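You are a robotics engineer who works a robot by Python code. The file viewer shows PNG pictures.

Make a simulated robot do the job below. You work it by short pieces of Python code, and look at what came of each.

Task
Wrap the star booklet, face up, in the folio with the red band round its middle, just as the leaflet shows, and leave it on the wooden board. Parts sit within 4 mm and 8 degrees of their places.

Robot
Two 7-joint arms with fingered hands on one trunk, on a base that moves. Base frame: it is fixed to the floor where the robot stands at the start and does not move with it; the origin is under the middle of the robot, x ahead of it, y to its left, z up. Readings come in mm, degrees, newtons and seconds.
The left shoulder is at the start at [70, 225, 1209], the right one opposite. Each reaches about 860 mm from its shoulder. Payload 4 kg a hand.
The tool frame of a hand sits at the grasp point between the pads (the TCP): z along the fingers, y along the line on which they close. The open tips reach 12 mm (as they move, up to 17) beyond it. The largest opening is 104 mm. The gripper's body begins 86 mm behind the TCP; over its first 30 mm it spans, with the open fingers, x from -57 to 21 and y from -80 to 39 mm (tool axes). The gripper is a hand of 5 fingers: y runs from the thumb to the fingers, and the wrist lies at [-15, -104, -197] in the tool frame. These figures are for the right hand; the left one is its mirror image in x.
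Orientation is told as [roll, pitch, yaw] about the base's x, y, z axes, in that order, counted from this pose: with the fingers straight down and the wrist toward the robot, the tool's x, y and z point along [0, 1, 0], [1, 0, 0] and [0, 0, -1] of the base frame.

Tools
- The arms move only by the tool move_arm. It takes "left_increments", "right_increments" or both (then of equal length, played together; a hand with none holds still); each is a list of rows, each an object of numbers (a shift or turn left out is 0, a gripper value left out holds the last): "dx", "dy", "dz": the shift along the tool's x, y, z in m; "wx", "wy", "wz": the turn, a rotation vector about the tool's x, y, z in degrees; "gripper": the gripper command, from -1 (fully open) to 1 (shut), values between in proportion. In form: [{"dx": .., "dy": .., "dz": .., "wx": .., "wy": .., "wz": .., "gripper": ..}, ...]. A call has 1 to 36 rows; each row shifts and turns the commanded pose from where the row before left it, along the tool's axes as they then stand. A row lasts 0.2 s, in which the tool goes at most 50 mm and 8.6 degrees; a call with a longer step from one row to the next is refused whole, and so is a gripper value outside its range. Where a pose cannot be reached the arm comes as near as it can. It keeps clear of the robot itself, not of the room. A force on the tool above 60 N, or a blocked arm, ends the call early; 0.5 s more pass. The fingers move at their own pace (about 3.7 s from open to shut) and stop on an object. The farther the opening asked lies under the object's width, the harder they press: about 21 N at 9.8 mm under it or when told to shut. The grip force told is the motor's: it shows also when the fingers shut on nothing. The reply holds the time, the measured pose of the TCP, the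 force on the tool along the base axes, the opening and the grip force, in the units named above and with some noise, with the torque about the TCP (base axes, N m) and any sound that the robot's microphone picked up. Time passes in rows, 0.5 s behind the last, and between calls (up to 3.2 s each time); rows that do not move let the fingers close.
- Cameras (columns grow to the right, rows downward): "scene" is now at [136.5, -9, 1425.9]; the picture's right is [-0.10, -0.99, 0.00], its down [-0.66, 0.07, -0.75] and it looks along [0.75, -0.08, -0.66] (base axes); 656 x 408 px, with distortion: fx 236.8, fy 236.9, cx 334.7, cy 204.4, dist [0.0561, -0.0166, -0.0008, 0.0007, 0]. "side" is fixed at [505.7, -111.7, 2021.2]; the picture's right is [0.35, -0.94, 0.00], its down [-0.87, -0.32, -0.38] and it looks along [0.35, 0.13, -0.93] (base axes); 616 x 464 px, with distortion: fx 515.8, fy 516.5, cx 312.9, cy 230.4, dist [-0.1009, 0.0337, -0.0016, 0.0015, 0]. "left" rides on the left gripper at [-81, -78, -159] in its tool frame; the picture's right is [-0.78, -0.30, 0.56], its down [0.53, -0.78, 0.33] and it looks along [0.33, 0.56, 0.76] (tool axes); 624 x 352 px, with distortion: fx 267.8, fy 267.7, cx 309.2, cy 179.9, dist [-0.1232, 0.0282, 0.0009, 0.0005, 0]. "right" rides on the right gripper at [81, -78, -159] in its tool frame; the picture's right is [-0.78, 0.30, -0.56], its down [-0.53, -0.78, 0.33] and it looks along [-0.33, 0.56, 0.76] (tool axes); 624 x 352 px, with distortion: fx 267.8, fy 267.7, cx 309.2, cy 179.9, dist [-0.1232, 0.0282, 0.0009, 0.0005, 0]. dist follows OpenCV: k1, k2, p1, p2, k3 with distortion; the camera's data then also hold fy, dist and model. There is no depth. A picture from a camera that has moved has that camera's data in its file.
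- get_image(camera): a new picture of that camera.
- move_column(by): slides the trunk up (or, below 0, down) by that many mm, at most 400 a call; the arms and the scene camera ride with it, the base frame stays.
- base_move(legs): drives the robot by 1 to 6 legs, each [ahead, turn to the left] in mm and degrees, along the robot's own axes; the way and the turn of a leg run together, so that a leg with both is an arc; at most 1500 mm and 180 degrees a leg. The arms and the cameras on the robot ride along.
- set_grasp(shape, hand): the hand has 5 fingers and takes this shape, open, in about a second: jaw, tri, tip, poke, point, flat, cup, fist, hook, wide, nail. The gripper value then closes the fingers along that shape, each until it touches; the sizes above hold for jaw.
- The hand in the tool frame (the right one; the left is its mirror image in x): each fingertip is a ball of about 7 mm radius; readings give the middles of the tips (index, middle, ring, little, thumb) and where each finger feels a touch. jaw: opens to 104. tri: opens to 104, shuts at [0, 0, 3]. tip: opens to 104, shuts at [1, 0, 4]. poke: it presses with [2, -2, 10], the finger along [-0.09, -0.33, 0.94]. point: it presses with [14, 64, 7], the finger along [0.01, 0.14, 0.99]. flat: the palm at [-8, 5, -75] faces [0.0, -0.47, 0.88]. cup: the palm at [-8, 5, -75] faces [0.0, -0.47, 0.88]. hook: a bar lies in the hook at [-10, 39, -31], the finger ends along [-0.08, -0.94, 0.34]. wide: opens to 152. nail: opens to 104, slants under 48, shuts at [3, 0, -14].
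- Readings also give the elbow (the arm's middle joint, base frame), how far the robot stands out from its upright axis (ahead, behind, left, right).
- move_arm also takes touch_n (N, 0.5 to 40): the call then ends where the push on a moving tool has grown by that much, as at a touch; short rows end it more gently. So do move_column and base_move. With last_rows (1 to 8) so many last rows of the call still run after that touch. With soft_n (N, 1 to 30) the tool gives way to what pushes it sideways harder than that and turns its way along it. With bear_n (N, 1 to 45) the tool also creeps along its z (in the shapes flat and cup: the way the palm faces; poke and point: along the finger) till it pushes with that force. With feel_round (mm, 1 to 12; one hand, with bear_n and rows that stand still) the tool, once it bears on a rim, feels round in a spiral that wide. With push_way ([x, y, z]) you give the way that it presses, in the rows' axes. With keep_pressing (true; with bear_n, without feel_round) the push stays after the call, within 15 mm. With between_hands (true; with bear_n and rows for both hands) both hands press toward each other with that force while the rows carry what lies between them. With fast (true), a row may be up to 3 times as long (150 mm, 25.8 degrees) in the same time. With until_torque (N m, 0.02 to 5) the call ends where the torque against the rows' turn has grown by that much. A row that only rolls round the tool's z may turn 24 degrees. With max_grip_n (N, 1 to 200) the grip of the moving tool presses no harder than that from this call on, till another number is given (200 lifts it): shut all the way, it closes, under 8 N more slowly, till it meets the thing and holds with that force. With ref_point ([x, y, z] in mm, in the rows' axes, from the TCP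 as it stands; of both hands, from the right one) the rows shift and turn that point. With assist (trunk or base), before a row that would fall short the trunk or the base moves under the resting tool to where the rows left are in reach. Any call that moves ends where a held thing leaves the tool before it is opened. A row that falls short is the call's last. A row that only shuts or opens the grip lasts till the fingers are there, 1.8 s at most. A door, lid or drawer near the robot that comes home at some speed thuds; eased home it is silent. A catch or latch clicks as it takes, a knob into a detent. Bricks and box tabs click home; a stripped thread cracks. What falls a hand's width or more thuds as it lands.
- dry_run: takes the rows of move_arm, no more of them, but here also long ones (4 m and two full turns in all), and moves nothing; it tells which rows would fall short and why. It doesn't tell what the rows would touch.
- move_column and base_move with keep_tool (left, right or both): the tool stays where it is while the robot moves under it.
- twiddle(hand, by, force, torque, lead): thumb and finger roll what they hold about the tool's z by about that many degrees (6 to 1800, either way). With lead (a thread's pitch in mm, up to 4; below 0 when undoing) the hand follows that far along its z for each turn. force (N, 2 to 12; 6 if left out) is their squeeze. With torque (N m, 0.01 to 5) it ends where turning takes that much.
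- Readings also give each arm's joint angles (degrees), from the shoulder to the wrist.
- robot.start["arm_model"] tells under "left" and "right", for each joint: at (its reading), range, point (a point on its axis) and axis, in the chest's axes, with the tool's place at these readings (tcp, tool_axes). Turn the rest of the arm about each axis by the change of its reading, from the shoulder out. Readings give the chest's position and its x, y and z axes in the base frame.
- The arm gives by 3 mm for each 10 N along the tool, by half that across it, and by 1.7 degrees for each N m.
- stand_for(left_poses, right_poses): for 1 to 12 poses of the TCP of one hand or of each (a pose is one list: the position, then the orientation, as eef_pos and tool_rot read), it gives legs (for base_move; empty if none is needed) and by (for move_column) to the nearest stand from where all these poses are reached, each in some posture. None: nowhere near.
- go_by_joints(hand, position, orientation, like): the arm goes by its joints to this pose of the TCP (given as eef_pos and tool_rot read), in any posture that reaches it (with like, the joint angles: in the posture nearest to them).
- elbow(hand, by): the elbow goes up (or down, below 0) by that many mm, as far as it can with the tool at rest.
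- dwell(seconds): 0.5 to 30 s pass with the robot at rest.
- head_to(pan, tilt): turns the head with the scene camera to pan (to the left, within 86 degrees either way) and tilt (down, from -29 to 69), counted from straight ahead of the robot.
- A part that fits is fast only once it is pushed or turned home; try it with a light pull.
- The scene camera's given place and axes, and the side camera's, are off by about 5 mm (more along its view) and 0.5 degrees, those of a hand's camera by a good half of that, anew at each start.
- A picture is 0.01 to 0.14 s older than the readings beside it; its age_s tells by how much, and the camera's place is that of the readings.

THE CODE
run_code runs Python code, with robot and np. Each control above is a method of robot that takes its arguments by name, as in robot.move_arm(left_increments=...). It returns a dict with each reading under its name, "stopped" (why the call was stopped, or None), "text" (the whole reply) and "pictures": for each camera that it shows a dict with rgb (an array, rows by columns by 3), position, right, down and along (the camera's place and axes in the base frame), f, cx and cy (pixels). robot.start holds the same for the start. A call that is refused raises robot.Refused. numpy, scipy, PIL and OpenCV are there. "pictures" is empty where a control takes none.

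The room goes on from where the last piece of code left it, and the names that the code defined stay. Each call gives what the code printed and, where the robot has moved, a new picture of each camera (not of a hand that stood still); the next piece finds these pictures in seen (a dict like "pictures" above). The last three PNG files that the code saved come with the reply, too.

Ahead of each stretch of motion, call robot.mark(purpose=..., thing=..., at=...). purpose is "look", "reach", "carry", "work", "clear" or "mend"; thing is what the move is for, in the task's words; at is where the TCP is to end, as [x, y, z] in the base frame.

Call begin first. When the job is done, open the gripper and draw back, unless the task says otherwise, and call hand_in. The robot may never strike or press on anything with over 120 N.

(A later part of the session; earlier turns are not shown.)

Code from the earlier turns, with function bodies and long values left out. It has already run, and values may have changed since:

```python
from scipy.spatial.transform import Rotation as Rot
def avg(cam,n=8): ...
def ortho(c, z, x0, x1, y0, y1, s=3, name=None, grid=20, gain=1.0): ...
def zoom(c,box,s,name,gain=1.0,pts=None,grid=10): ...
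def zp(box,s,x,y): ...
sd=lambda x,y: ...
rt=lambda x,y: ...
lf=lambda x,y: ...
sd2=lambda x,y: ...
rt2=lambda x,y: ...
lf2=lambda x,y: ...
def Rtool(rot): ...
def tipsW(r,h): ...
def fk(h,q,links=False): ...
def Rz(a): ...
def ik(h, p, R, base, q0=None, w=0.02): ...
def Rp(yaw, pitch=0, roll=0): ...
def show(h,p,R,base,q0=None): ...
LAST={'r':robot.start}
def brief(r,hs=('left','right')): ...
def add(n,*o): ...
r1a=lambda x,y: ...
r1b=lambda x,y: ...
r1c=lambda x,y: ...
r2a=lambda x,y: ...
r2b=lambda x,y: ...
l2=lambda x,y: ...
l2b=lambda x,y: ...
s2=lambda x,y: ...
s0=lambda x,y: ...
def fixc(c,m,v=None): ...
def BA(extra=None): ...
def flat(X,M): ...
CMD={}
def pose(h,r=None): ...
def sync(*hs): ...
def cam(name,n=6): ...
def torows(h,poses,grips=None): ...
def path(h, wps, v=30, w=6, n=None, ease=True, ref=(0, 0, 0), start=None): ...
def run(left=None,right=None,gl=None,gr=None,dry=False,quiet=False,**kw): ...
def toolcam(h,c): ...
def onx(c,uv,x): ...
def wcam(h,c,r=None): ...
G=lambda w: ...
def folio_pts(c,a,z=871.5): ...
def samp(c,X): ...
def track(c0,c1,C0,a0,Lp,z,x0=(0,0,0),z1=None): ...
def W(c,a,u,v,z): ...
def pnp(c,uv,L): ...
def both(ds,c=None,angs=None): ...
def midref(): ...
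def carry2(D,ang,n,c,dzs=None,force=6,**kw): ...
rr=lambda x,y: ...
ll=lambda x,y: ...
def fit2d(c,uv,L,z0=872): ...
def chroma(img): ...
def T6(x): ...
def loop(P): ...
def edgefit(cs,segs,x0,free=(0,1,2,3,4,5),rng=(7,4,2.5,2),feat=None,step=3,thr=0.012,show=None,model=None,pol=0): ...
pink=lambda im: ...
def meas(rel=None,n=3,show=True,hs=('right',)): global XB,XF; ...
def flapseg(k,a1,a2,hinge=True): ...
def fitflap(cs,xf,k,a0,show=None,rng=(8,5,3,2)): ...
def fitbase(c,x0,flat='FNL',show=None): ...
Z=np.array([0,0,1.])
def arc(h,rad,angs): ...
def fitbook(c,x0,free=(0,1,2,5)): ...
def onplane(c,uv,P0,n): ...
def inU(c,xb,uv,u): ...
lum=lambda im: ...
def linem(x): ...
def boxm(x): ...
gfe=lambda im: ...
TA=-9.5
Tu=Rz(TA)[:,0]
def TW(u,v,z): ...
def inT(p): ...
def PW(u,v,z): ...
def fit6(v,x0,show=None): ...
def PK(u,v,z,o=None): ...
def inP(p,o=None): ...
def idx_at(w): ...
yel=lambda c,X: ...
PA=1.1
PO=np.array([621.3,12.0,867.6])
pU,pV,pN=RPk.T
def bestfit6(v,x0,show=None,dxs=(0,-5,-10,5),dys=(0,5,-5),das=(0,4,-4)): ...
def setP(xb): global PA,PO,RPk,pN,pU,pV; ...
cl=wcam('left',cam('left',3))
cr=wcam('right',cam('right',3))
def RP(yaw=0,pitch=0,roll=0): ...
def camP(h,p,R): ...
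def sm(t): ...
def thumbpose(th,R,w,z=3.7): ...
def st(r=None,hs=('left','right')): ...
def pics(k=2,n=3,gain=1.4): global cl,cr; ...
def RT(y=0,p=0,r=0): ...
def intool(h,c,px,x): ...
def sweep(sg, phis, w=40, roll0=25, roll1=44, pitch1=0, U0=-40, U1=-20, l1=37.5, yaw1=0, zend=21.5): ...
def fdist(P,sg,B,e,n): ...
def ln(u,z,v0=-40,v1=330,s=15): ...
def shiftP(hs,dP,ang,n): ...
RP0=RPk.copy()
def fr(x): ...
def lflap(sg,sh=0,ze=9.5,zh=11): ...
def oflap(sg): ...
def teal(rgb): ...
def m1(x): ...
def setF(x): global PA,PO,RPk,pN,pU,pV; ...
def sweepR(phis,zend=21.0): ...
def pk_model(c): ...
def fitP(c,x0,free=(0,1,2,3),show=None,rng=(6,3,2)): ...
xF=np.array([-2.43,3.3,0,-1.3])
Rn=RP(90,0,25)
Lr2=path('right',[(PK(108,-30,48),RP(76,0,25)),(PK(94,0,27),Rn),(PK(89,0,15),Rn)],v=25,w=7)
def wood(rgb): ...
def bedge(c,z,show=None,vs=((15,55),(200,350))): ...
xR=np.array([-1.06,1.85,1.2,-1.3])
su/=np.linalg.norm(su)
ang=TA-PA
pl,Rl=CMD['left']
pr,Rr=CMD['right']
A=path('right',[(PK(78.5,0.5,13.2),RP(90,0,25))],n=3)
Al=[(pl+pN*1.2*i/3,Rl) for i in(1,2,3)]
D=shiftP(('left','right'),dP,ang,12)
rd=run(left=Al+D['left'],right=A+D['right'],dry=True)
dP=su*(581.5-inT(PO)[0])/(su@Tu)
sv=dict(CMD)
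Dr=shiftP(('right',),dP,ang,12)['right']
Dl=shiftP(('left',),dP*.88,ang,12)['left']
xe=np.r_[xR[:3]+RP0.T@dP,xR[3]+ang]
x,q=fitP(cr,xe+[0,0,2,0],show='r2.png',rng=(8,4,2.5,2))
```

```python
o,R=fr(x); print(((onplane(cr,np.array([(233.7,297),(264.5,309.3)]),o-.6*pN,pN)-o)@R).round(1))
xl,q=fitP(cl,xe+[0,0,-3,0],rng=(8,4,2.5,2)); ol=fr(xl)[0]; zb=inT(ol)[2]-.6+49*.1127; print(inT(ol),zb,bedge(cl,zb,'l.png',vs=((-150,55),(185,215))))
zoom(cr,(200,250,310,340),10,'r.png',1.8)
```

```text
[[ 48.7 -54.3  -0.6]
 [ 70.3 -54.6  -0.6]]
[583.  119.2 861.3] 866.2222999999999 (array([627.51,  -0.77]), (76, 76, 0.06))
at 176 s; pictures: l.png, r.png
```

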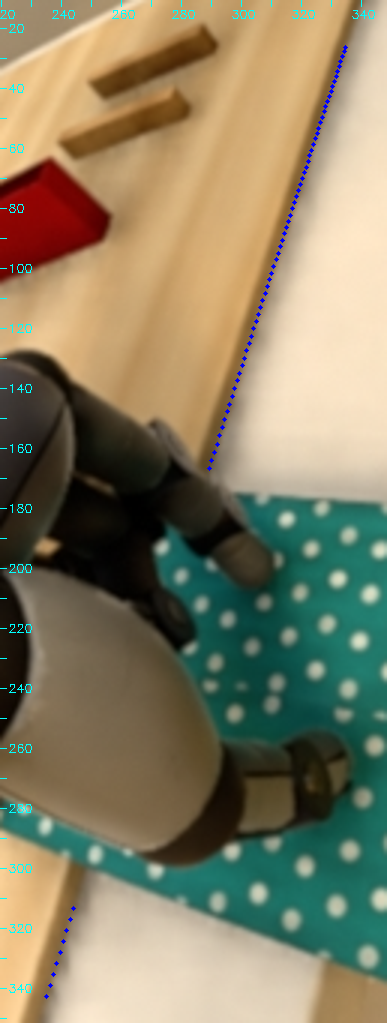

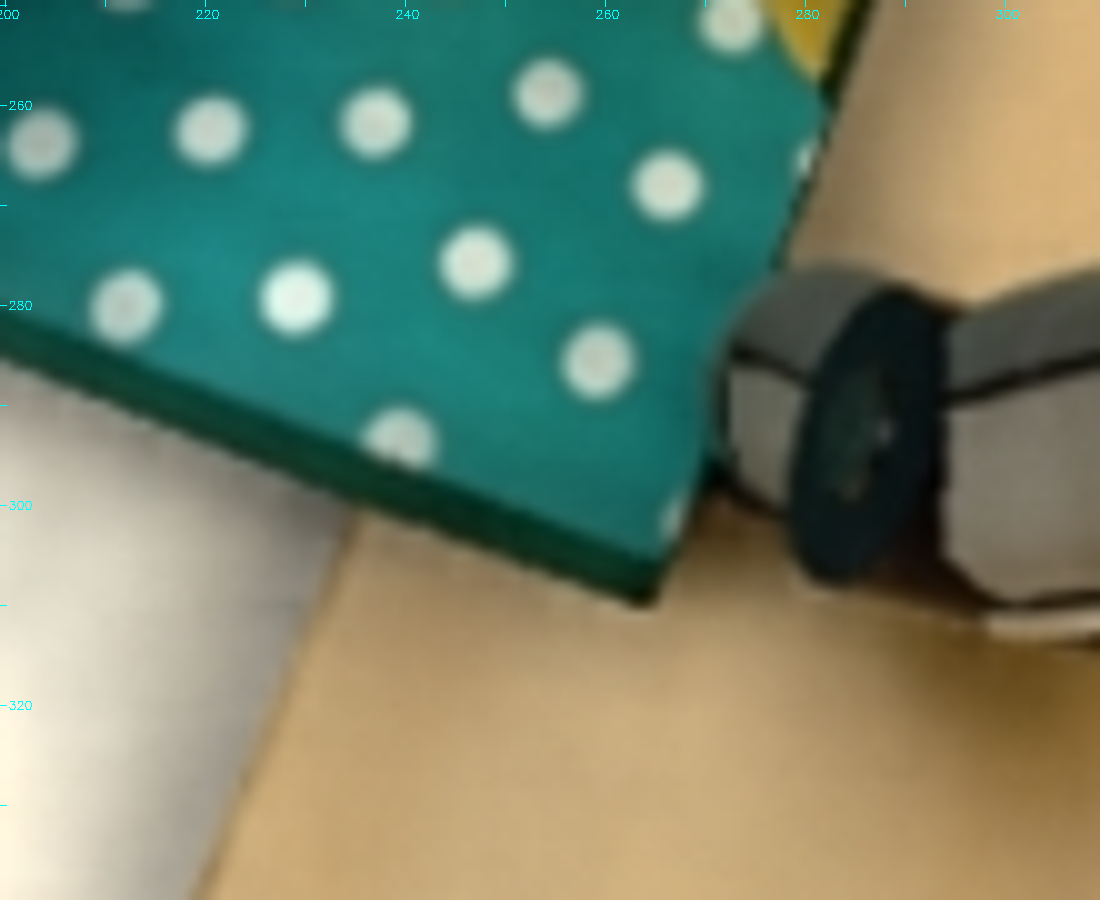

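```python
pl,Rl=CMD['left']; pr,Rr=CMD['right']
Lr=[(pr-pU*4.4*t,Rr) for t in(.3,.7,1,1)]; Ll=[(pl-pU*2*t+pN*.5*t,Rl) for t in(.3,.7,1,1,1)]
r=run(left=Ll,right=Lr,quiet=True); pics(n=5)
def remeasure(x0,show=None):
    x,q=fitP(cr,x0[:4],show=show,rng=(8,4,2.5,2)); be=bedge(cr,872.5)
    setF(np.r_[x[:2],x[2]-2,x[3]]); print(x,q,inT(fr(x)[0]),'PA',round(PA,2),be,'overhang',round(inT(fr(x)[0])[0]+69.9-be[0][0],1)); return x
x=remeasure(x); st()
zoom(cr,(200,250,310,340),10,'r.png',1.8);
```

```text
Traceback (most recent call last):
  File "code97", line 18, in fitP
    return edgefit(c,None,list(x0)+[-.7,-.7][:6-len(x0)],free=free,feat=teal,model=pk_model(c),thr=.05,rng=rng,show=show)
  File "code40", line 29, in edgefit
    s=least_squares(f,x[free],loss='cauchy',f_scale=max(.3,rg/6)); x[free]=s.x
  File "code40", line 28, in f
    z=x.copy(); z[free]=y; X=PT(z); return np.concatenate([((proj(c,X)-q)*n).sum(1)[ok] for c,ok,q,n in O])
                             ~~^^^
  File "code40", line 13, in PT
    def PT(x,dt=0): S=geo(x); return S[idx,0]*(1-ts-dt)+S[idx,1]*(ts+dt)
                                     ~^^^^^^^
IndexError: index 10 is out of bounds for axis 0 with size 10
at 177 s; pictures: scene, right, side, l.png, r.png
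```

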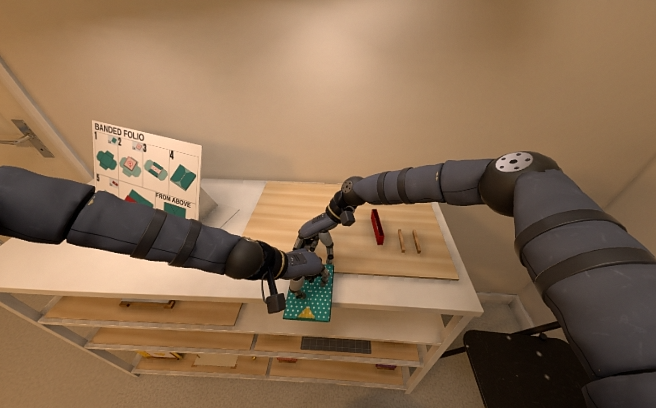

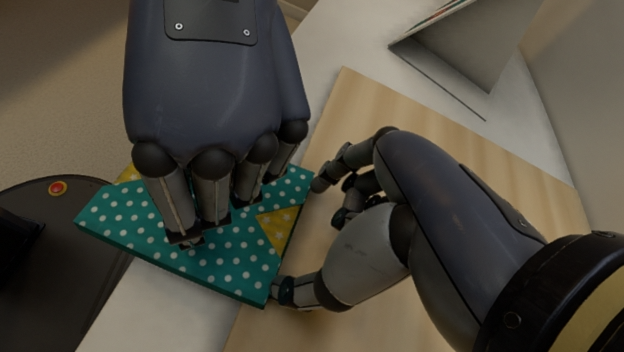

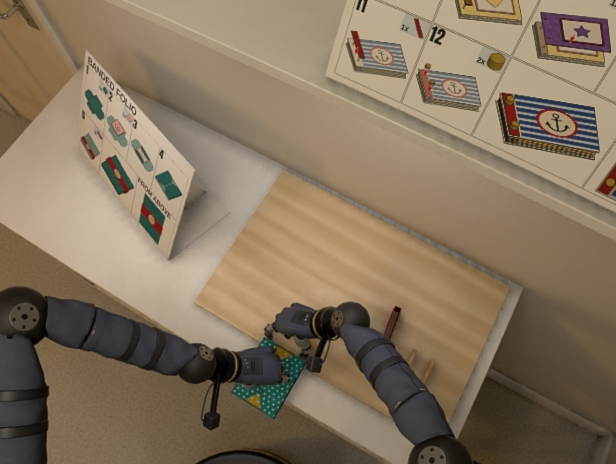

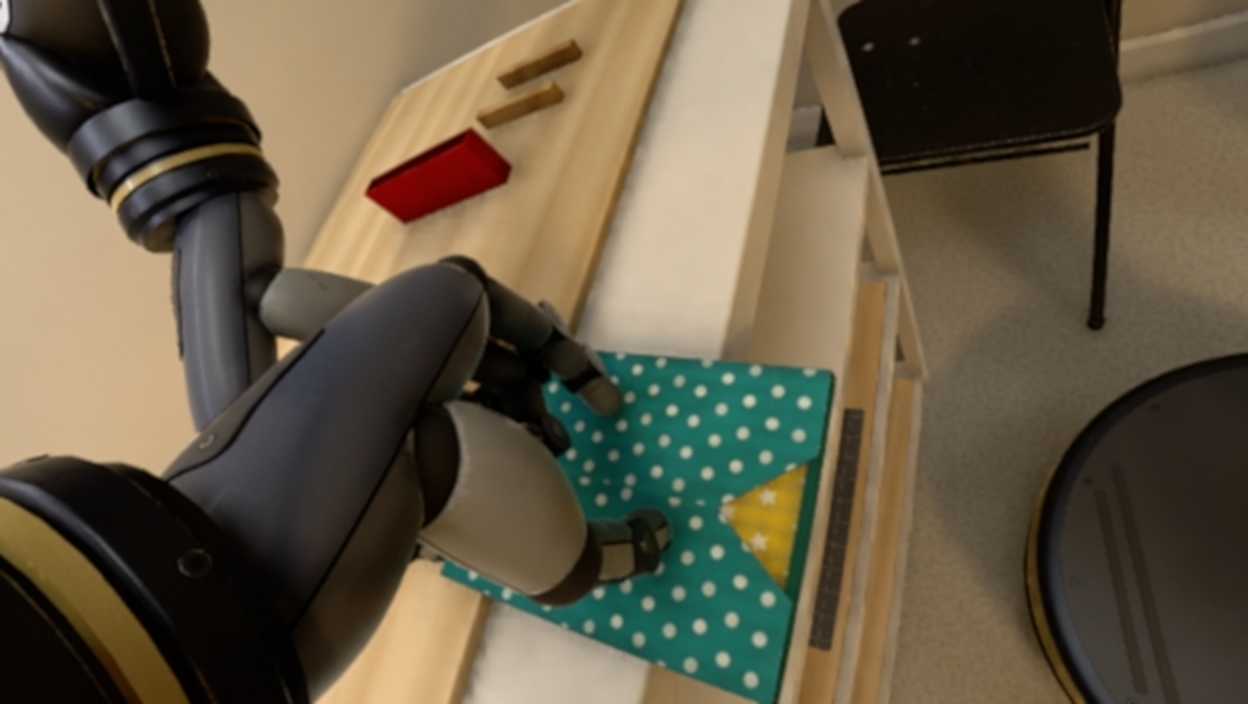

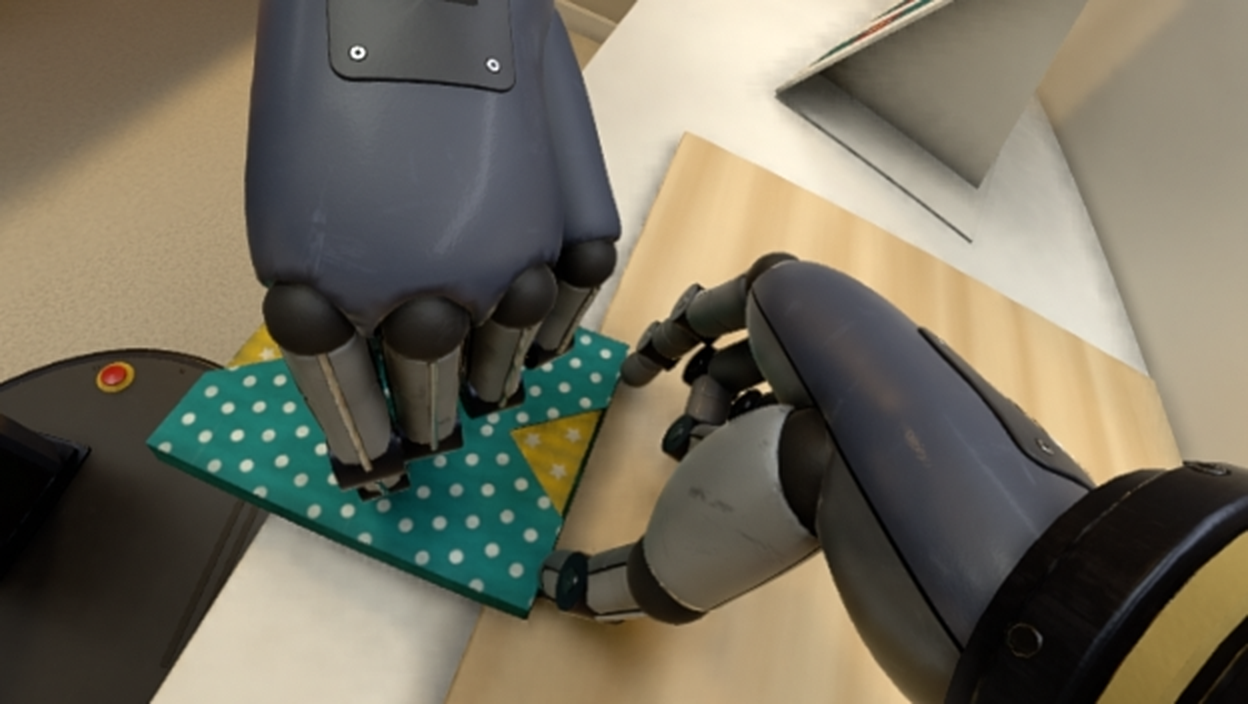

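```python
def pk_model(c,x0,skipnose=False):
    o,R=fr(x0); cp=(np.array(c['position'])-o)@R
    def m(x):
        o,R=fr(x); S=[]
        for sg,sh in((1,x[4]),(-1,x[5])):
            f=lflap(sg,sh,9.3,11); S+=[f[1],f[3]]
            if cp[0]<70: S+=[f[0]]
            if cp[0]>-70: S+=[f[4]]
            if sg*cp[1]<55: S+=[((-70,sg*(54.9+sh),11),(70,sg*(54.9+sh),11))]
            else: S+=[((-70,sg*54.9,-.6),(70,sg*54.9,-.6))]
        for e in(1,-1):
            S+=[((70.3*e,-54,-.6),(70.3*e,54,-.6))] if cp[0]*e>70 else [((70.3*e,-21,9),(70.3*e,21,9))]
        return np.array(S,float)@R.T+o
    return m
def fitP(c,x0,free=(0,1,2,3),show=None,rng=(6,3,2)):
    return edgefit(c,None,list(x0)+[-.7,-.7][:6-len(x0)],free=free,feat=teal,model=pk_model(c,x0),thr=.05,rng=rng,show=show)
x=remeasure(x+[-4,1,0,0,0,0]); st()
zoom(cr,(200,250,310,340),10,'r.png',1.8)
r=LAST['r']; print(r['text'])
```

```text
[-25.99   8.7    2.26 -16.95  -0.7   -0.7 ] (92, 198, 0.25) [576.6 120.6 866.3] PA -9.82 (array([631.95,  -0.23]), (55, 61, 0.08)) overhang 14.5
left idx [ 12.9 -32.4  17.9] mid [ 7.1  2.  66.3] thumb [-20.6  12.   19.3] F_P [-0.75  0.16  3.19] T_P [-0.01  0.01 -0.01] touch [[2.0, 27.7, 12.3], None, None, None, [5.2, -29.2, 11.5]]
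right idx [76.3 41.4 10.7] mid [106.5  -3.5  54.1] thumb [ 76.3 -39.8  12.7] F_P [ 2.88 -0.36  0.7 ] T_P [0.01 0.   0.08] touch [[5.6, 39.4, 8.4], None, None, None, [6.2, -42.7, 8.6]]
time_s: 177.3
left_eef_pos: [581.8, 14.1, 885.5]
left_tool_rot: [-2.7, -4.1, -63.4]
left_ft_force: [-1.2, 0.0, 3.2]
left_mean force: [-1.06, 0.34, 3.09]
left_ft_torque: [-0.01, 0.01, -0.01]
left_grip_width: 40.6
left_grip_force: 0.0
left_shape: tip
left_fingertips: [[0.2, 26.8, 4.0], [9.2, -3.9, -46.4], [24.9, -7.1, -55.6], [35.8, -7.2, -60.5], [-0.4, -28.8, 2.2]]
left_touch: [[2.0, 27.7, 12.3], -, -, -, [5.2, -29.2, 11.5]]
left_joint angles: [106.2, 26.2, -136.9, 114.5, 35.3, -13.4, 68.3]
left_elbow: [499.4, 356.7, 1281.1]
right_eef_pos: [664.2, 11.4, 887.6]
right_tool_rot: [18.3, -0.1, 80.6]
right_ft_force: [1.7, -1.1, 0.4]
right_mean force: [2.68, -0.83, 1.02]
right_ft_torque: [0.0, 0.0, 0.08]
right_grip_width: 69.5
right_grip_force: 0.1
right_shape: tip
right_fingertips: [[0.2, 40.7, 4.3], [-8.8, -4.4, -47.6], [-24.5, -6.6, -56.2], [-36.6, -8.9, -61.9], [1.5, -40.5, 2.7]]
right_touch: [[5.6, 39.4, 8.4], -, -, -, [6.2, -42.7, 8.6]]
right_joint angles: [92.9, 16.1, -122.9, 70.0, -27.0, 45.4, 124.7]
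right_elbow: [528.1, -298.5, 1216.0]
left joints allow a turn about the tool's z of: [20.0, -140.0]
right joints allow a turn about the tool's z of: [30.0, -50.0]
trunk travel left (down, up): [-705.0, 235.0]
robot x, y, heading: [136.2, 2.7, 0.0]
stands out: [638.0, 270.0, 434.0, 382.0]
chest position: [136.4, -0.0, 1210.2]
chest axes: [[1.0, 0.0011, 0.0], [-0.0011, 1.0, 0.0001], [0.0, -0.0001, 1.0]]
head pan, tilt: [-5.9, 41.4]
at 177 s; pictures: r.png
```

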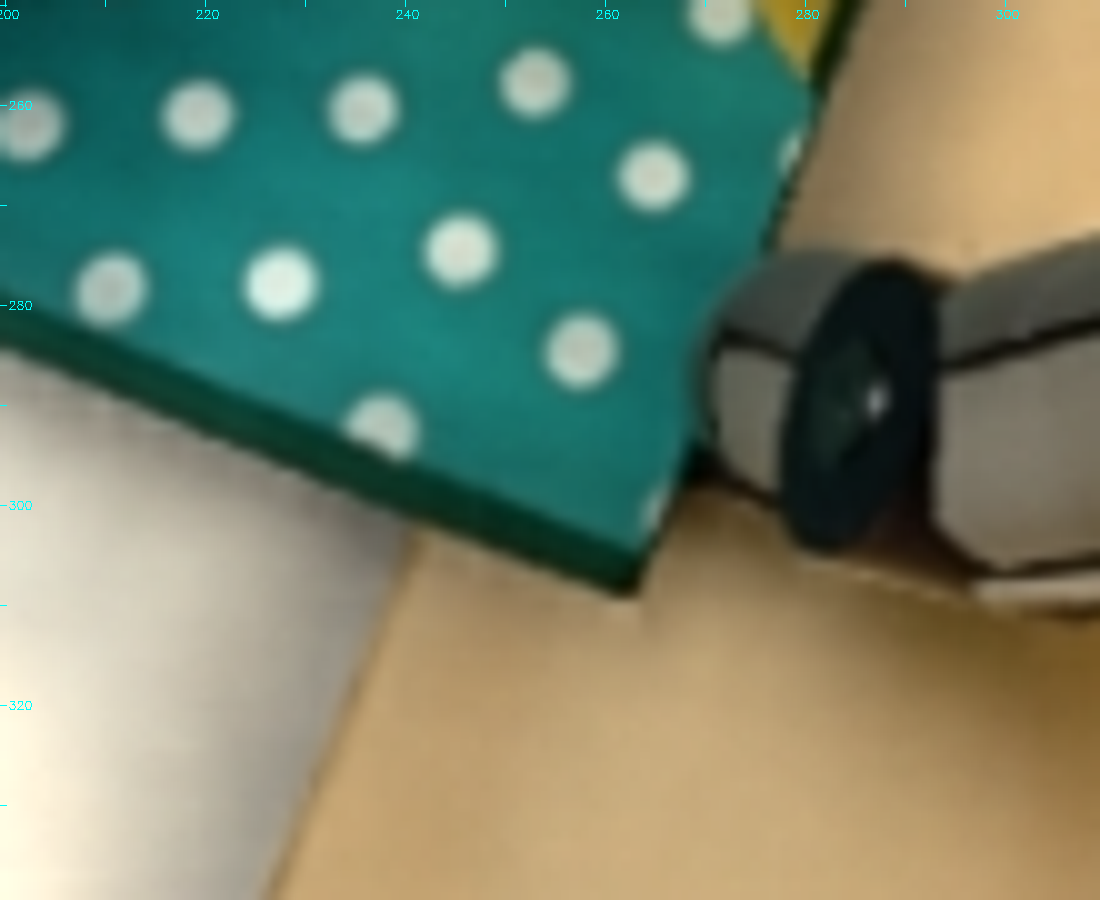

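```python
xF=x.copy(); sync('right'); pr,Rr=CMD['right']
Rg=Rp(87.2,0,-4); BC=np.array([767.7,-188.5,0])
L1=path('right',[(pr+pU*10+Z*6,None),(np.array([705,-40,930.]),Rp(83,0,10)),(BC+[-4,6,945],Rg)],v=32,w=6)
L2=path('right',[(BC+[0,0,904],Rg)],start=L1[-1],v=15)
ZB=869.7
def laypose(u,v,th,lift=0,ell=34):
    t=np.radians(th); return (TW(u+ell*np.sin(t)-7.75*np.cos(t),v,ZB+lift+ell*np.cos(t)+7.75*np.sin(t)),Rz(TA)@Rot.from_euler('y',th,degrees=True).as_matrix()@Rp(0,0,-4))
vP=inT(PO)[1]
L3=path('right',[(BC+[-4,10,925],Rp(82,-3,-4)),(TW(735,50,930),Rp(35,-28,-4)),laypose(672,vP,45,12),laypose(667,vP,45,0)],start=L2[-1],v=25,w=7.5)
print(len(L1),len(L2),len(L3))
rd=run(right=L1+L2+L3,dry=True)
```

```text
10 4 19
right hand would fall short: row 25, 26, 27, 28, 29, 30, 31 (row 25: joint 5, 7 at its end (1 is at the shoulder); short by 7.0 mm and 3.0 degrees; another posture of the arm reaches the last pose; with assist the robot looks for a place from which the rows are in reach)
right fingertips at the last pose, as now bent (base frame): [[721.0, 2.0, 868.0], [725.0, -5.0, 936.0], [728.0, -21.0, 945.0], [729.0, -32.0, 951.0], [665.0, 12.0, 926.0]]
at 177 s; pictures: scene, side
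```

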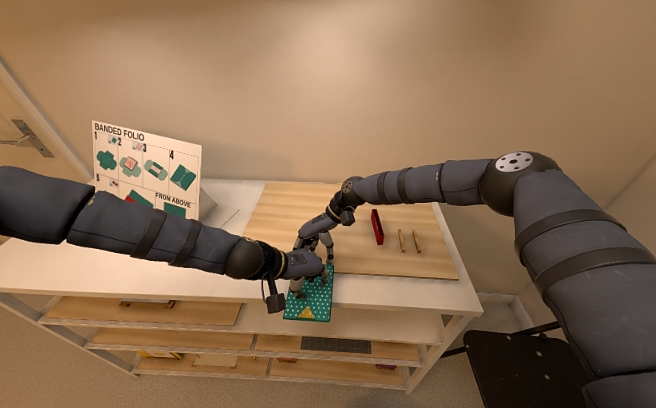

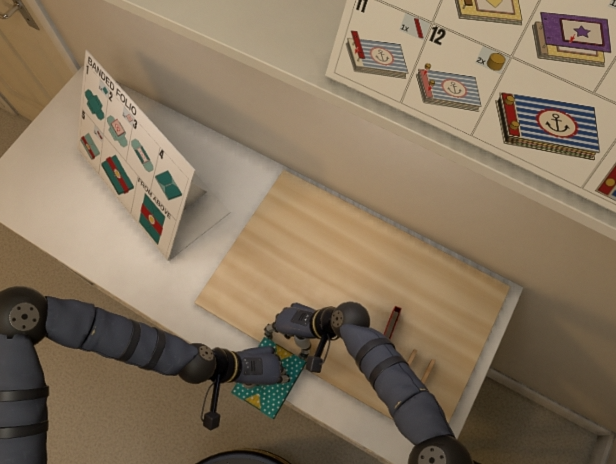

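```python
def lay(u,v,th,lift=0,ell=34,roll=0):
    t=np.radians(th); return (TW(u+ell*np.sin(t)-7.75*np.cos(t),v,ZB+lift+ell*np.cos(t)+7.75*np.sin(t)),Rz(TA)@Rot.from_euler('y',th,degrees=True).as_matrix()@Rp(0,0,roll))
for rl,vias in((0,[(np.array([735,-140,935.]),Rp(50,0,5)),(np.array([720,-80,935.]),Rp(15,-10,5))]),
               (0,[(np.array([730,-130,935.]),Rp(50,0,12)),(np.array([720,-60,935.]),Rp(15,-18,10))]),
               (8,[(np.array([730,-130,935.]),Rp(50,0,12)),(np.array([720,-60,935.]),Rp(15,-18,10))]),
               (8,[(np.array([725,-100,935.]),Rp(35,-8,10))])):
    Rg=Rp(87.2,0,rl)
    L1=path('right',[(pr+pU*10+Z*6,None),(np.array([705,-40,930.]),Rp(83,0,14)),(BC+[-4,6,945],Rg)],v=40,w=7)
    L2=path('right',[(BC+[0,0,904],Rg)],start=L1[-1],v=45)
    L3=path('right',[(BC+[-4,6,922],Rp(82,0,rl))]+vias+[lay(672,vP,45,12,roll=rl),lay(667,vP,45,0,roll=rl)],start=L2[-1],v=30,w=8.3)
    print(rl,len(L1),len(L2),len(L3))
    try: rd=run(right=(L1+L2+L3)[:36],dry=True)
    except Exception as e: print(e)
```

```text
0 8 2 18
right hand would fall short: row 20, 21, 22, 23, 24, 25, 26 (row 20: joint 5, 7 at its end (1 is at the shoulder); short by 9.0 mm and 5.0 degrees; another posture of the arm reaches the last pose; with assist the robot looks for a place from which the rows are in reach)
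right fingertips at the last pose, as now bent (base frame): [[721.0, 2.0, 868.0], [724.0, -8.0, 935.0], [726.0, -25.0, 944.0], [727.0, -36.0, 949.0], [665.0, 12.0, 926.0]]
0 8 2 18
right hand would fall short: row 21, 22, 23, 24, 25, 26 (row 21: joint 5, 7 at its end (1 is at the shoulder); short by 16.0 mm and 8.0 degrees; another posture of the arm reaches the last pose; with assist the robot looks for a place from which the rows are in reach)
right fingertips at the last pose, as now bent (base frame): [[721.0, 2.0, 868.0], [724.0, -8.0, 935.0], [726.0, -25.0, 944.0], [727.0, -36.0, 949.0], [665.0, 12.0, 926.0]]
8 8 2 18
right hand would fall short: row 20, 21, 22, 23, 24, 25, 26 (row 20: joint 5, 7 at its end (1 is at the shoulder); short by 4.0 mm and 2.0 degrees; another posture of the arm reaches the last pose; with assist the robot looks for a place from which the rows are in reach)
right fingertips at the last pose, as now bent (base frame): [[721.0, 2.0, 868.0], [722.0, -14.0, 934.0], [722.0, -32.0, 941.0], [721.0, -43.0, 946.0], [665.0, 12.0, 927.0]]
8 8 2 18
right hand would fall short: row 20, 21, 22, 23, 24, 25, 26 (row 20: joint 5, 7 at its end (1 is at the shoulder); short by 3.0 mm and 1.0 degrees; another posture of the arm reaches the last pose; with assist the robot looks for a place from which the rows are in reach)
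right fingertips at the last pose, as now bent (base frame): [[721.0, 2.0, 868.0], [722.0, -14.0, 934.0], [722.0, -32.0, 941.0], [721.0, -44.0, 945.0], [665.0, 12.0, 927.0]]
at 177 s; pictures: scene, side
```

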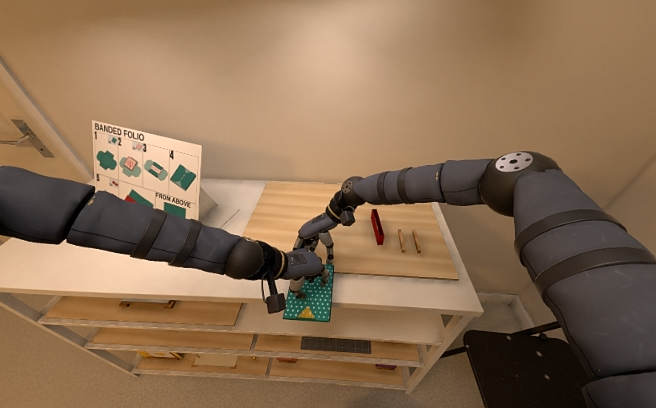

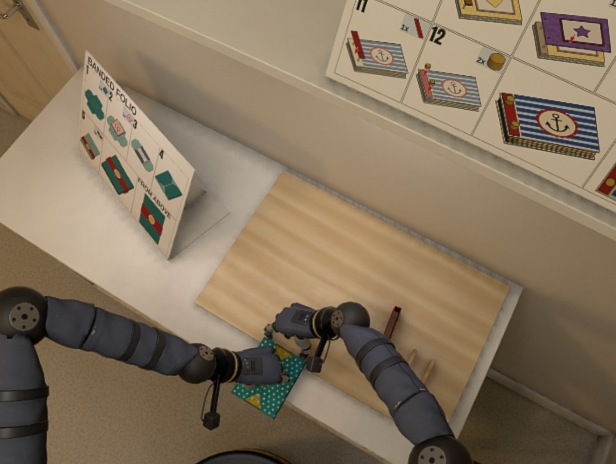

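```python
base=(136.4,0,0,1210.2); r=LAST['r']; qn={h:np.array(r[h+'_joint angles']) for h in('left','right')}
def jpath(qa,qb,h='right'):
    for t in np.linspace(0,1,9):
        q=qa+(qb-qa)*t; p,R,L=fk(h,q,True); o=np.array([base[0],base[1],base[3]]); p=p+o
        print('   ',round(t,2),'tcp',inT(p).round(),'y',(Rz(-TA)@R[:,1]).round(2),'z',(Rz(-TA)@R[:,2]).round(2),'cam',inT(camP(h,p,R)).round(),'wr',inT(L[5]+o).round(),'elb',inT(L[3]+o).round())
qa=show('right',BC+[0,0,935],Rp(87.2,0,0),base)
qb=show('right',*lay(690,vP-10,42,35),base,np.array([63,2,-56,57,52,-101,53.]))
jpath(qa,qb)
qc=show('right',*lay(690,vP-10,42,35),base,np.array([90,15,-110,57,90,-70,60.]))
jpath(qa,qc)
show('right',*lay(667,vP,45,0),base,qc)
p,R=pose('left'); L=fk('left',qn['left'],True)[2]+[136.4,0,1210]; print(inT(L[3]),inT(L[5]),inT(camP('left',p,R)))
```

```text
right [ 768. -188.  935.] [  96.   31. -120.   57.  -31.   60.   97.] err 0.0 elb [ 496. -382. 1230.] wr [ 778. -294. 1132.]
   right [716.  -8. 935.] [  69.    1.  -54.   50.   54. -105.   49.] err 0.0 elb [ 519. -212. 1104.] wr [ 767.  -31. 1152.]
    0.0 tcp [788. -59. 935.] y [-0.12  0.99 -0.  ] z [ 0. -0. -1.] cam [ 717. -146. 1094.] wr [ 815. -161. 1132.] elb [ 553. -295. 1230.]
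    0.12 tcp [850.  47. 982.] y [0.02 0.95 0.31] z [ 0.25  0.29 -0.92] cam [ 730.  -66. 1087.] wr [ 814. -112. 1136.] elb [ 560. -272. 1216.]
    0.25 tcp [ 906.  108. 1040.] y [0.2  0.81 0.56] z [ 0.46  0.43 -0.78] cam [ 748.   10. 1097.] wr [ 808.  -67. 1139.] elb [ 565. -250. 1201.]
    0.38 tcp [ 951.  125. 1077.] y [0.41 0.59 0.7 ] z [ 0.6   0.4  -0.69] cam [ 768.   72. 1118.] wr [ 801.  -27. 1144.] elb [ 568. -228. 1185.]
    0.5 tcp [ 975.  114. 1074.] y [0.65 0.34 0.68] z [ 0.62  0.29 -0.73] cam [ 790.  114. 1135.] wr [ 792.    8. 1148.] elb [ 568. -206. 1169.]
    0.62 tcp [ 964.   98. 1034.] y [0.86 0.11 0.49] z [ 0.47  0.17 -0.86] cam [ 806.  141. 1140.] wr [ 783.   38. 1151.] elb [ 566. -184. 1152.]
    0.75 tcp [909.  93. 977.] y [ 0.99 -0.04  0.15] z [ 0.16  0.1  -0.98] cam [ 809.  160. 1130.] wr [ 774.   62. 1154.] elb [ 562. -164. 1136.]
    0.88 tcp [816. 101. 937.] y [ 0.96 -0.08 -0.27] z [-0.27  0.07 -0.96] cam [ 791.  177. 1114.] wr [ 767.   81. 1154.] elb [ 555. -143. 1120.]
    1.0 tcp [707. 111. 935.] y [ 0.74  0.   -0.67] z [-0.67  0.   -0.74] cam [ 755.  192. 1106.] wr [ 761.   96. 1152.] elb [ 547. -124. 1104.]
   right [716.  -8. 935.] [  90.    5. -103.   51.  102.  -83.   54.] err 0.0 elb [ 537. -233. 1204.] wr [ 767.  -31. 1152.]
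    0.0 tcp [788. -59. 935.] y [-0.12  0.99 -0.  ] z [ 0. -0. -1.] cam [ 717. -146. 1094.] wr [ 815. -161. 1132.] elb [ 553. -295. 1230.]
    0.12 tcp [841.  28. 977.] y [0.06 0.96 0.29] z [ 0.17  0.28 -0.95] cam [ 729.  -82. 1093.] wr [ 815. -128. 1135.] elb [ 558. -276. 1227.]
    0.25 tcp [ 894.   78. 1021.] y [0.27 0.82 0.5 ] z [ 0.34  0.41 -0.85] cam [ 747.  -19. 1103.] wr [ 813.  -94. 1138.] elb [ 563. -257. 1224.]
    0.38 tcp [ 939.   94. 1046.] y [0.5  0.62 0.6 ] z [ 0.45  0.41 -0.79] cam [ 768.   35. 1119.] wr [ 809.  -61. 1141.] elb [ 567. -238. 1221.]
    0.5 tcp [ 962.   90. 1040.] y [0.73 0.4  0.56] z [ 0.46  0.32 -0.83] cam [ 791.   77. 1131.] wr [ 803.  -28. 1143.] elb [ 570. -219. 1218.]
    0.62 tcp [ 952.   82. 1006.] y [0.91 0.19 0.38] z [ 0.33  0.22 -0.92] cam [ 807.  109. 1133.] wr [ 795.    4. 1145.] elb [ 571. -200. 1214.]
    0.75 tcp [900.  82. 961.] y [1.   0.05 0.07] z [ 0.06  0.14 -0.99] cam [ 809.  137. 1124.] wr [ 786.   35. 1147.] elb [ 571. -180. 1211.]
    0.88 tcp [814.  94. 931.] y [ 0.95 -0.02 -0.31] z [-0.31  0.08 -0.95] cam [ 792.  164. 1112.] wr [ 774.   66. 1149.] elb [ 570. -161. 1207.]
    1.0 tcp [707. 111. 935.] y [ 0.74  0.   -0.67] z [-0.67  0.   -0.74] cam [ 755.  192. 1106.] wr [ 761.   96. 1152.] elb [ 568. -142. 1204.]
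   right [696.   6. 899.] [  86.    3. -103.   50.  102.  -81.   55.] err 0.0 elb [ 535. -225. 1181.] wr [ 758.  -20. 1113.]
[ 434.5  436.1 1280.4] [ 519.4  220.4 1073.6] [ 459.5  138.9 1042.1]
at 177 s; pictures: none, as the robot has not moved
```

```python
import io,contextlib
def dry(**kw):
    with contextlib.redirect_stdout(io.StringIO()):
        rd=run(dry=True,**kw)
    return rd['text'].split('\n')[0][:150]
rl=0; Rg=Rp(87.2,0,rl)
L1=path('right',[(pr+pU*10+Z*6,None),(np.array([705,-40,930.]),Rp(83,0,14)),(BC+[-4,6,945],Rg)],v=40,w=7)
L2=path('right',[(BC+[0,0,904],Rg)],start=L1[-1],v=45)
for xv,yv in((720,-110),(680,-130),(640,-150)):
  for pt in(0,15):
    for ro in(0,20):
        vias=[(np.array([(xv+735)/2,(yv-170)/2,940.]),Rp(55,pt,ro)),(np.array([xv,yv,945.]),Rp(20,pt,ro))]
        L3=path('right',[(BC+[-4,6,922],Rp(82,0,rl))]+vias+[lay(690,vP-20,40,25,roll=rl),lay(667,vP,45,0,roll=rl)],start=L2[-1],v=35,w=8.4,ease=False)
        try: print(xv,pt,ro,len(L3),dry(right=(L1+L2+L3)[:36]))
        except Exception as e: print(e)
```

```text
720 0 0 15 right hand would fall short: row 18, 19, 20, 21, 22, 23, 24, 25 (row 18: joint 5, 7 at its end (1 is at the shoulder); short by 5.0 mm and 5.0 degrees
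720 0 20 16 right hand would fall short: row 20, 21, 22, 23, 24, 25, 26 (row 20: joint 5, 7 at its end (1 is at the shoulder); short by 8.0 mm and 6.0 degrees; an
720 15 0 17 every row is in reach
720 15 20 18 every row is in reach
680 0 0 15 right hand would fall short: row 18, 19, 20, 21, 22, 23, 24, 25 (row 18: joint 5, 7 at its end (1 is at the shoulder); short by 4.0 mm and 4.0 degrees
680 0 20 16 right hand would fall short: row 20, 21, 22, 23, 24, 25, 26 (row 20: joint 5, 7 at its end (1 is at the shoulder); short by 6.0 mm and 4.0 degrees; an
680 15 0 17 every row is in reach
680 15 20 18 every row is in reach
640 0 0 15 right hand would fall short: row 19, 20, 21, 22, 23, 24, 25 (row 19: joint 5, 7 at its end (1 is at the shoulder); short by 11.0 mm and 8.0 degrees; a
640 0 20 16 right hand would fall short: row 20, 21, 22, 23, 24, 25, 26 (row 20: joint 5, 6, 7 at its end (1 is at the shoulder); short by 4.0 mm and 2.0 degrees;
640 15 0 17 every row is in reach
640 15 20 18 every row is in reach
at 177 s; pictures: scene, side
```

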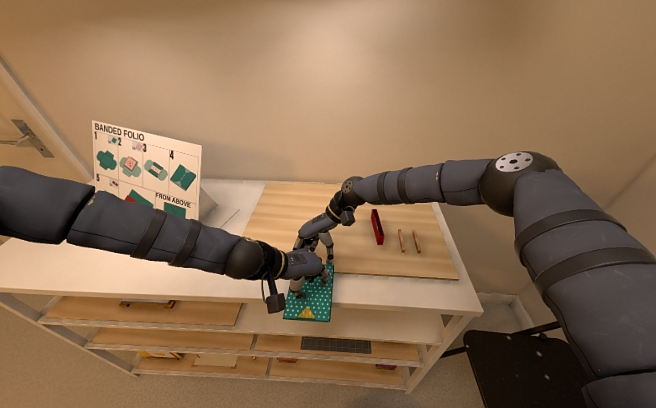

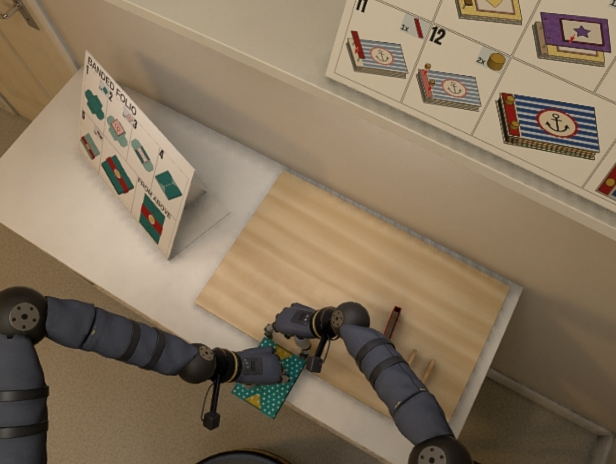

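```python
L1=path('right',[(pr+pU*10+Z*6,None),(np.array([705,-40,930.]),Rp(83,0,14)),(BC+[-2,2,940],Rg)],v=32,w=6)
robot.mark(purpose='reach',thing='red band',at=(BC+[0,0,904]).round().tolist())
r=run(right=L1,gr=[None,None]+[G(38)]*(len(L1)-2)); st(); pics(n=6)
def red(rgb):
    s=rgb.sum(2)+15; return (rgb[...,0]-rgb[...,1])/s
xband,q=edgefit(cr,None,[767.7,-188.5,872,-2.8,115.7,15.5,40],free=(0,1,2,3),feat=red,model=boxm,thr=.05,rng=(8,4,2),show='r2.png'); print(xband,q)
```

```text
t 179.9 stopped None {'left_touch': [[4.5, 28.3, 11.2], None, None, None, [5.8, -29.4, 11.2]], "right joints allow a turn about the tool's z of": [40.0, -40.0]}
  right [765.4, -185.9, 939.0] [0.3, -0.2, 87.1] F [0.3, -0.8, 0.6] T [-0.01, 0.02, 0.02] w 37.1 gf 0.1 tip
    q [95.9, 32.4, -118.6, 58.9, -32.7, 60.2, 98.4] elb [493.6, -386.4, 1227.1] tips [[0.3, 25.6, 4.0], [-8.8, -4.4, -47.6], [-25.4, -7.2, -55.5], [-36.4, -8.1, -62.4], [-0.9, -25.6, 2.8]]
left idx [ 13.  -32.7  18.7] mid [ 7.4  2.1 66. ] thumb [-20.3  12.1  19. ] F_P [-0.64 -0.64  1.48] T_P [ 0.02 -0.01 -0.01] touch [[4.5, 28.3, 11.2], None, None, None, [5.8, -29.4, 11.2]]
right idx [ 213.  -151.    47.6] mid [ 231.6 -179.7   97.3] thumb [ 220.4 -201.7   47.9] F_P [ 0.5  -0.74  0.55] T_P [-0.01  0.02  0.02] touch None
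[ 766.46 -187.72  867.49   -2.83  115.7    15.5    40.  ] (52, 106, 0.13)
at 180 s; pictures: scene, right, left, side, l.png, r.png, r2.png
```

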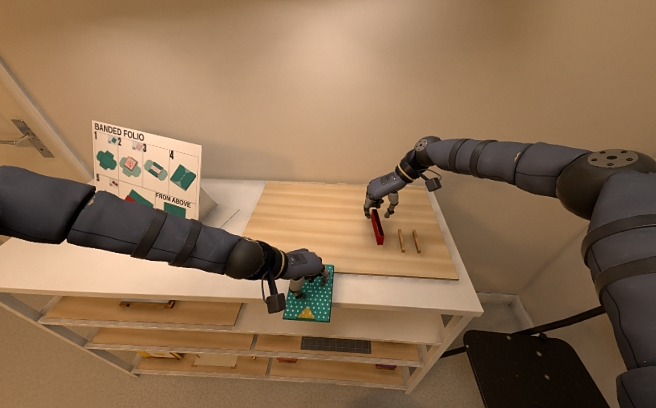

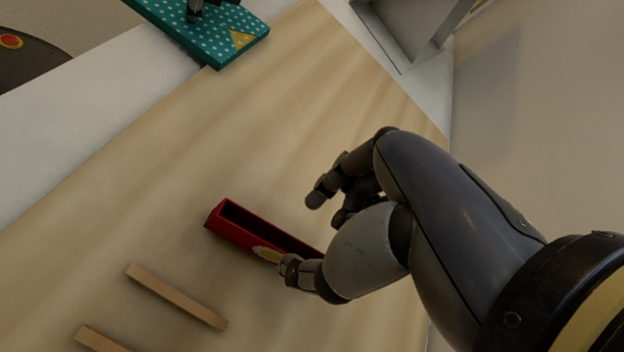

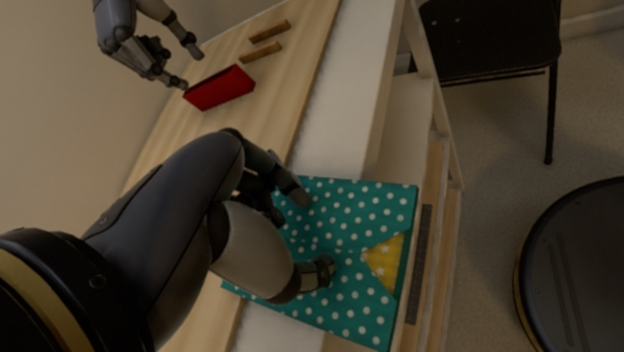

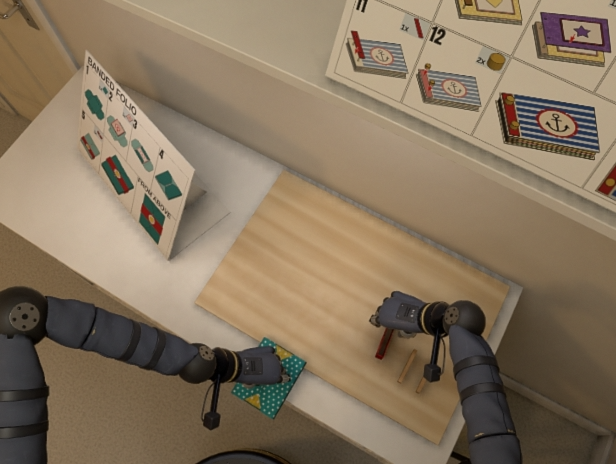

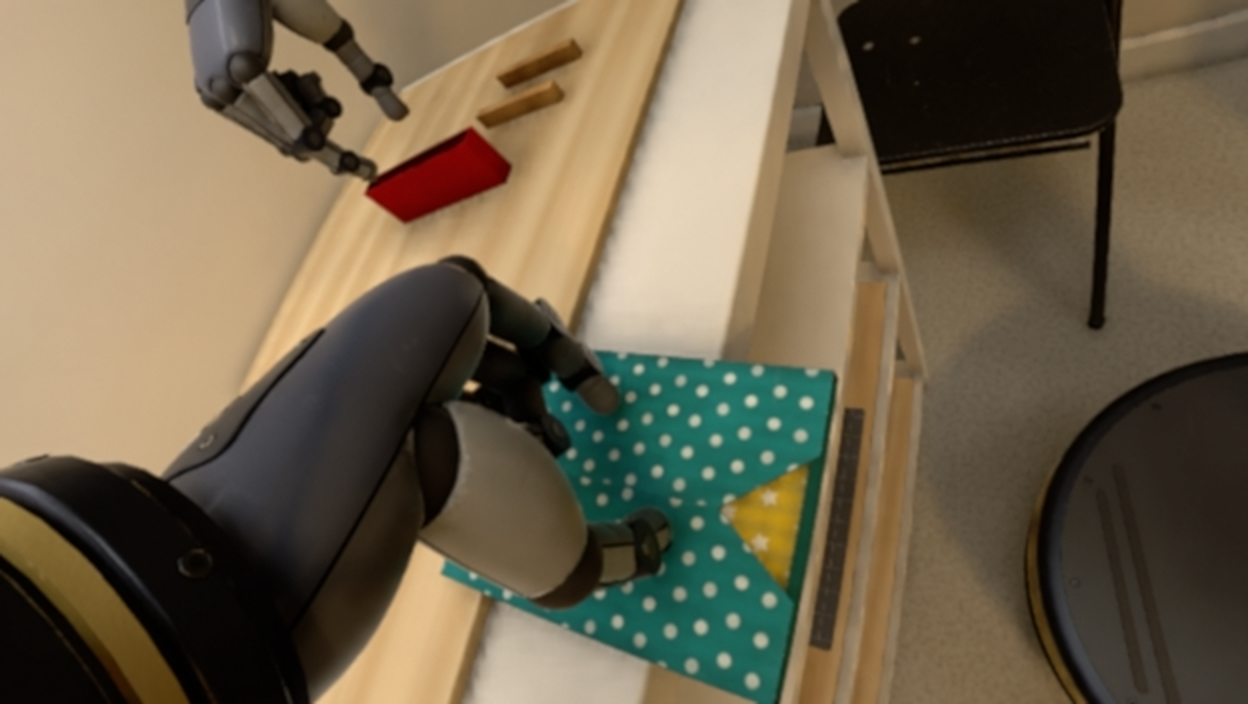

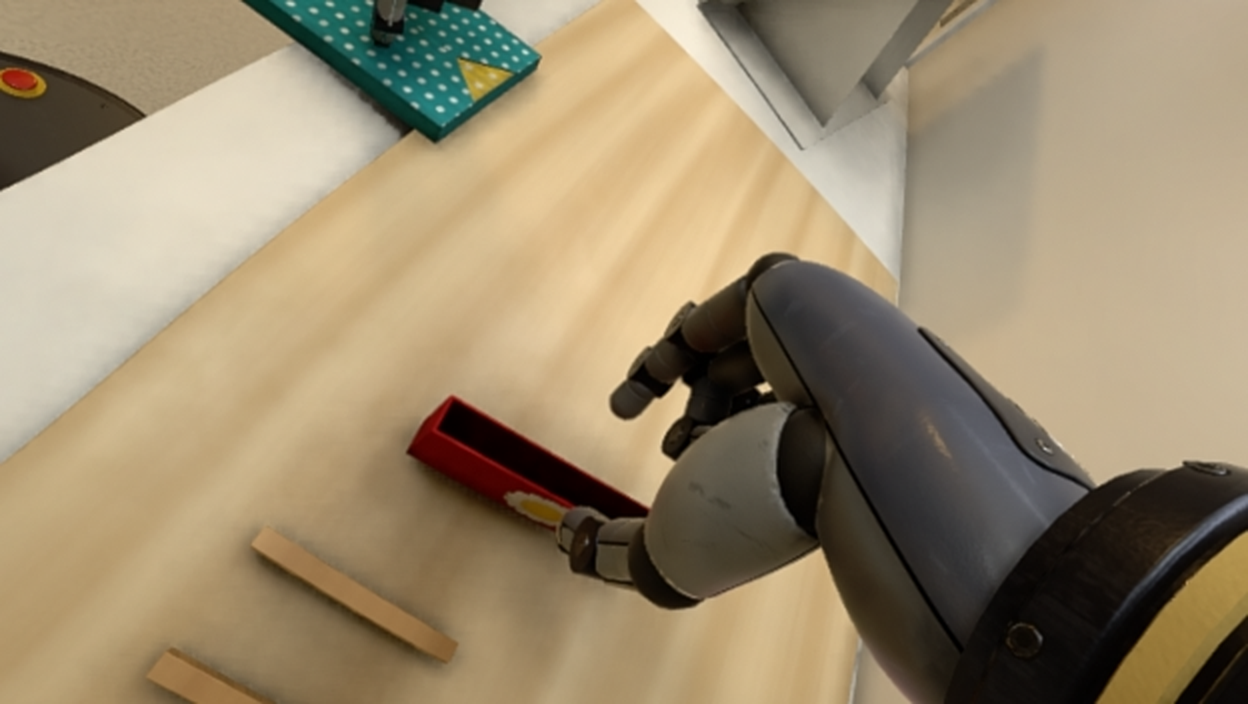

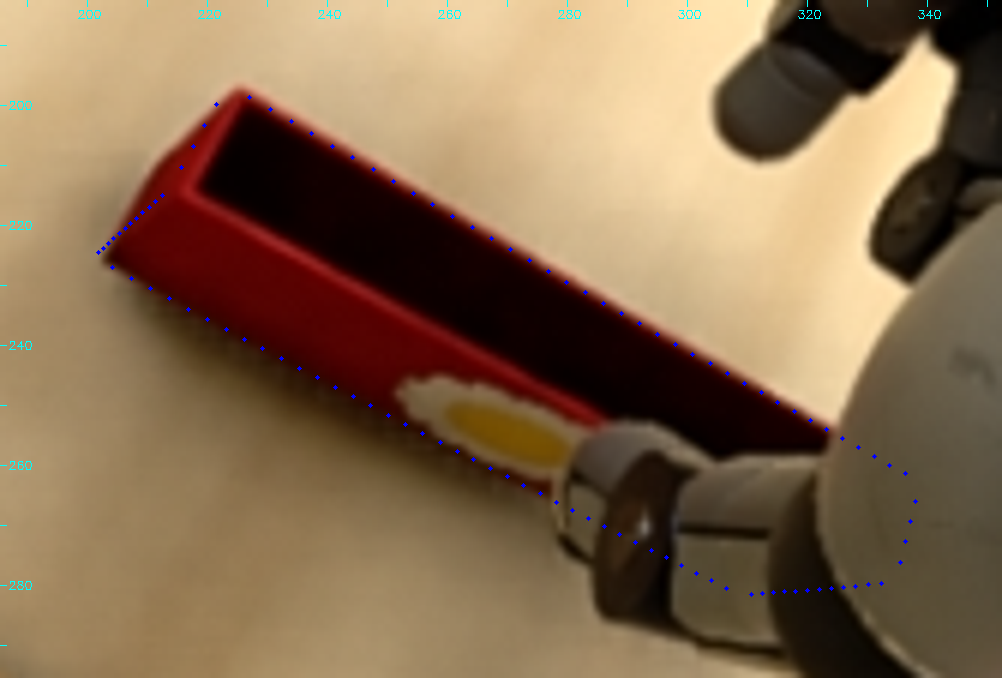

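```python
c1=wcam('right',cam('right',16))
def rimm(x):
    L,T=x[4]/2,x[5]/2; P=lambda a,b,h:Rz(x[3])@[a*L,b*T,h*x[6]]+x[:3]
    return [(P(-1,1,1),P(.5,1,1)),(P(-1,1,1),P(-1,1,0)),(P(-1,1,0),P(-1,-1,0)),(P(-1,-1,0),P(.2,-1,0))]
xband,q=edgefit(c1,None,[767.7,-188.5,871.7,-2.8,115.7,15.5,40],free=(0,1,3,5),feat=red,model=rimm,thr=.05,rng=(5,3,2)); print(xband,q)
sync('right'); BC=np.r_[xband[:2],0]; Rg=Rp(90+xband[3],0,0)
L2=path('right',[(BC+[0,0,904],Rg)],v=14)
r=run(right=L2,gr=G(28),quiet=True)
r=run(right=[L2[-1]]*3,gr=G(6),max_grip_n=3); st(hs=['right'])
c2=wcam('right',cam('right',16)); zoom(c2,(170,150,350,290),7,'r.png',2.0);
```

```text
[ 767.49 -189.27  871.7    -2.77  115.7    14.88   40.  ] (59, 65, 0.1)
t 182.6 stopped None {'left_mean force': [-0.45, -0.27, 3.37], 'left_touch': [[4.7, 27.4, 11.1], None, None, None, [6.5, -30.7, 12.1]], 'right_mean force': [0.07, -0.04, -0.19], 'right_touch': [[1.5, 7.8, 3.9], None, None, None, [0.4, -9.0, 3.2]], "right joints allow a turn about the tool's z of": [40.0, -30.0]}
  right [767.1, -188.8, 904.3] [-0.2, -0.3, 87.1] F [-0.4, 0.3, 0.0] T [-0.01, 0.03, 0.02] w 13.5 gf 3.3 tip
    q [91.6, 31.5, -117.9, 56.2, -32.7, 58.5, 95.4] elb [497.1, -381.4, 1208.7] tips [[0.7, 12.9, 4.3], [-7.9, -3.7, -53.2], [-25.5, -7.2, -60.1], [-36.5, -6.9, -65.4], [0.5, -14.3, 2.8]]
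right idx [ 212.4 -166.3   12.5] mid [ 229.1 -181.9   68.4] thumb [ 216.  -193.3   13.5] F_P [ 0.05 -0.03 -0.2 ] T_P [-0.01  0.03  0.02] touch [[1.5, 7.8, 3.9], None, None, None, [0.4, -9.0, 3.2]]
at 183 s; pictures: scene, right, left, side, r.png
```

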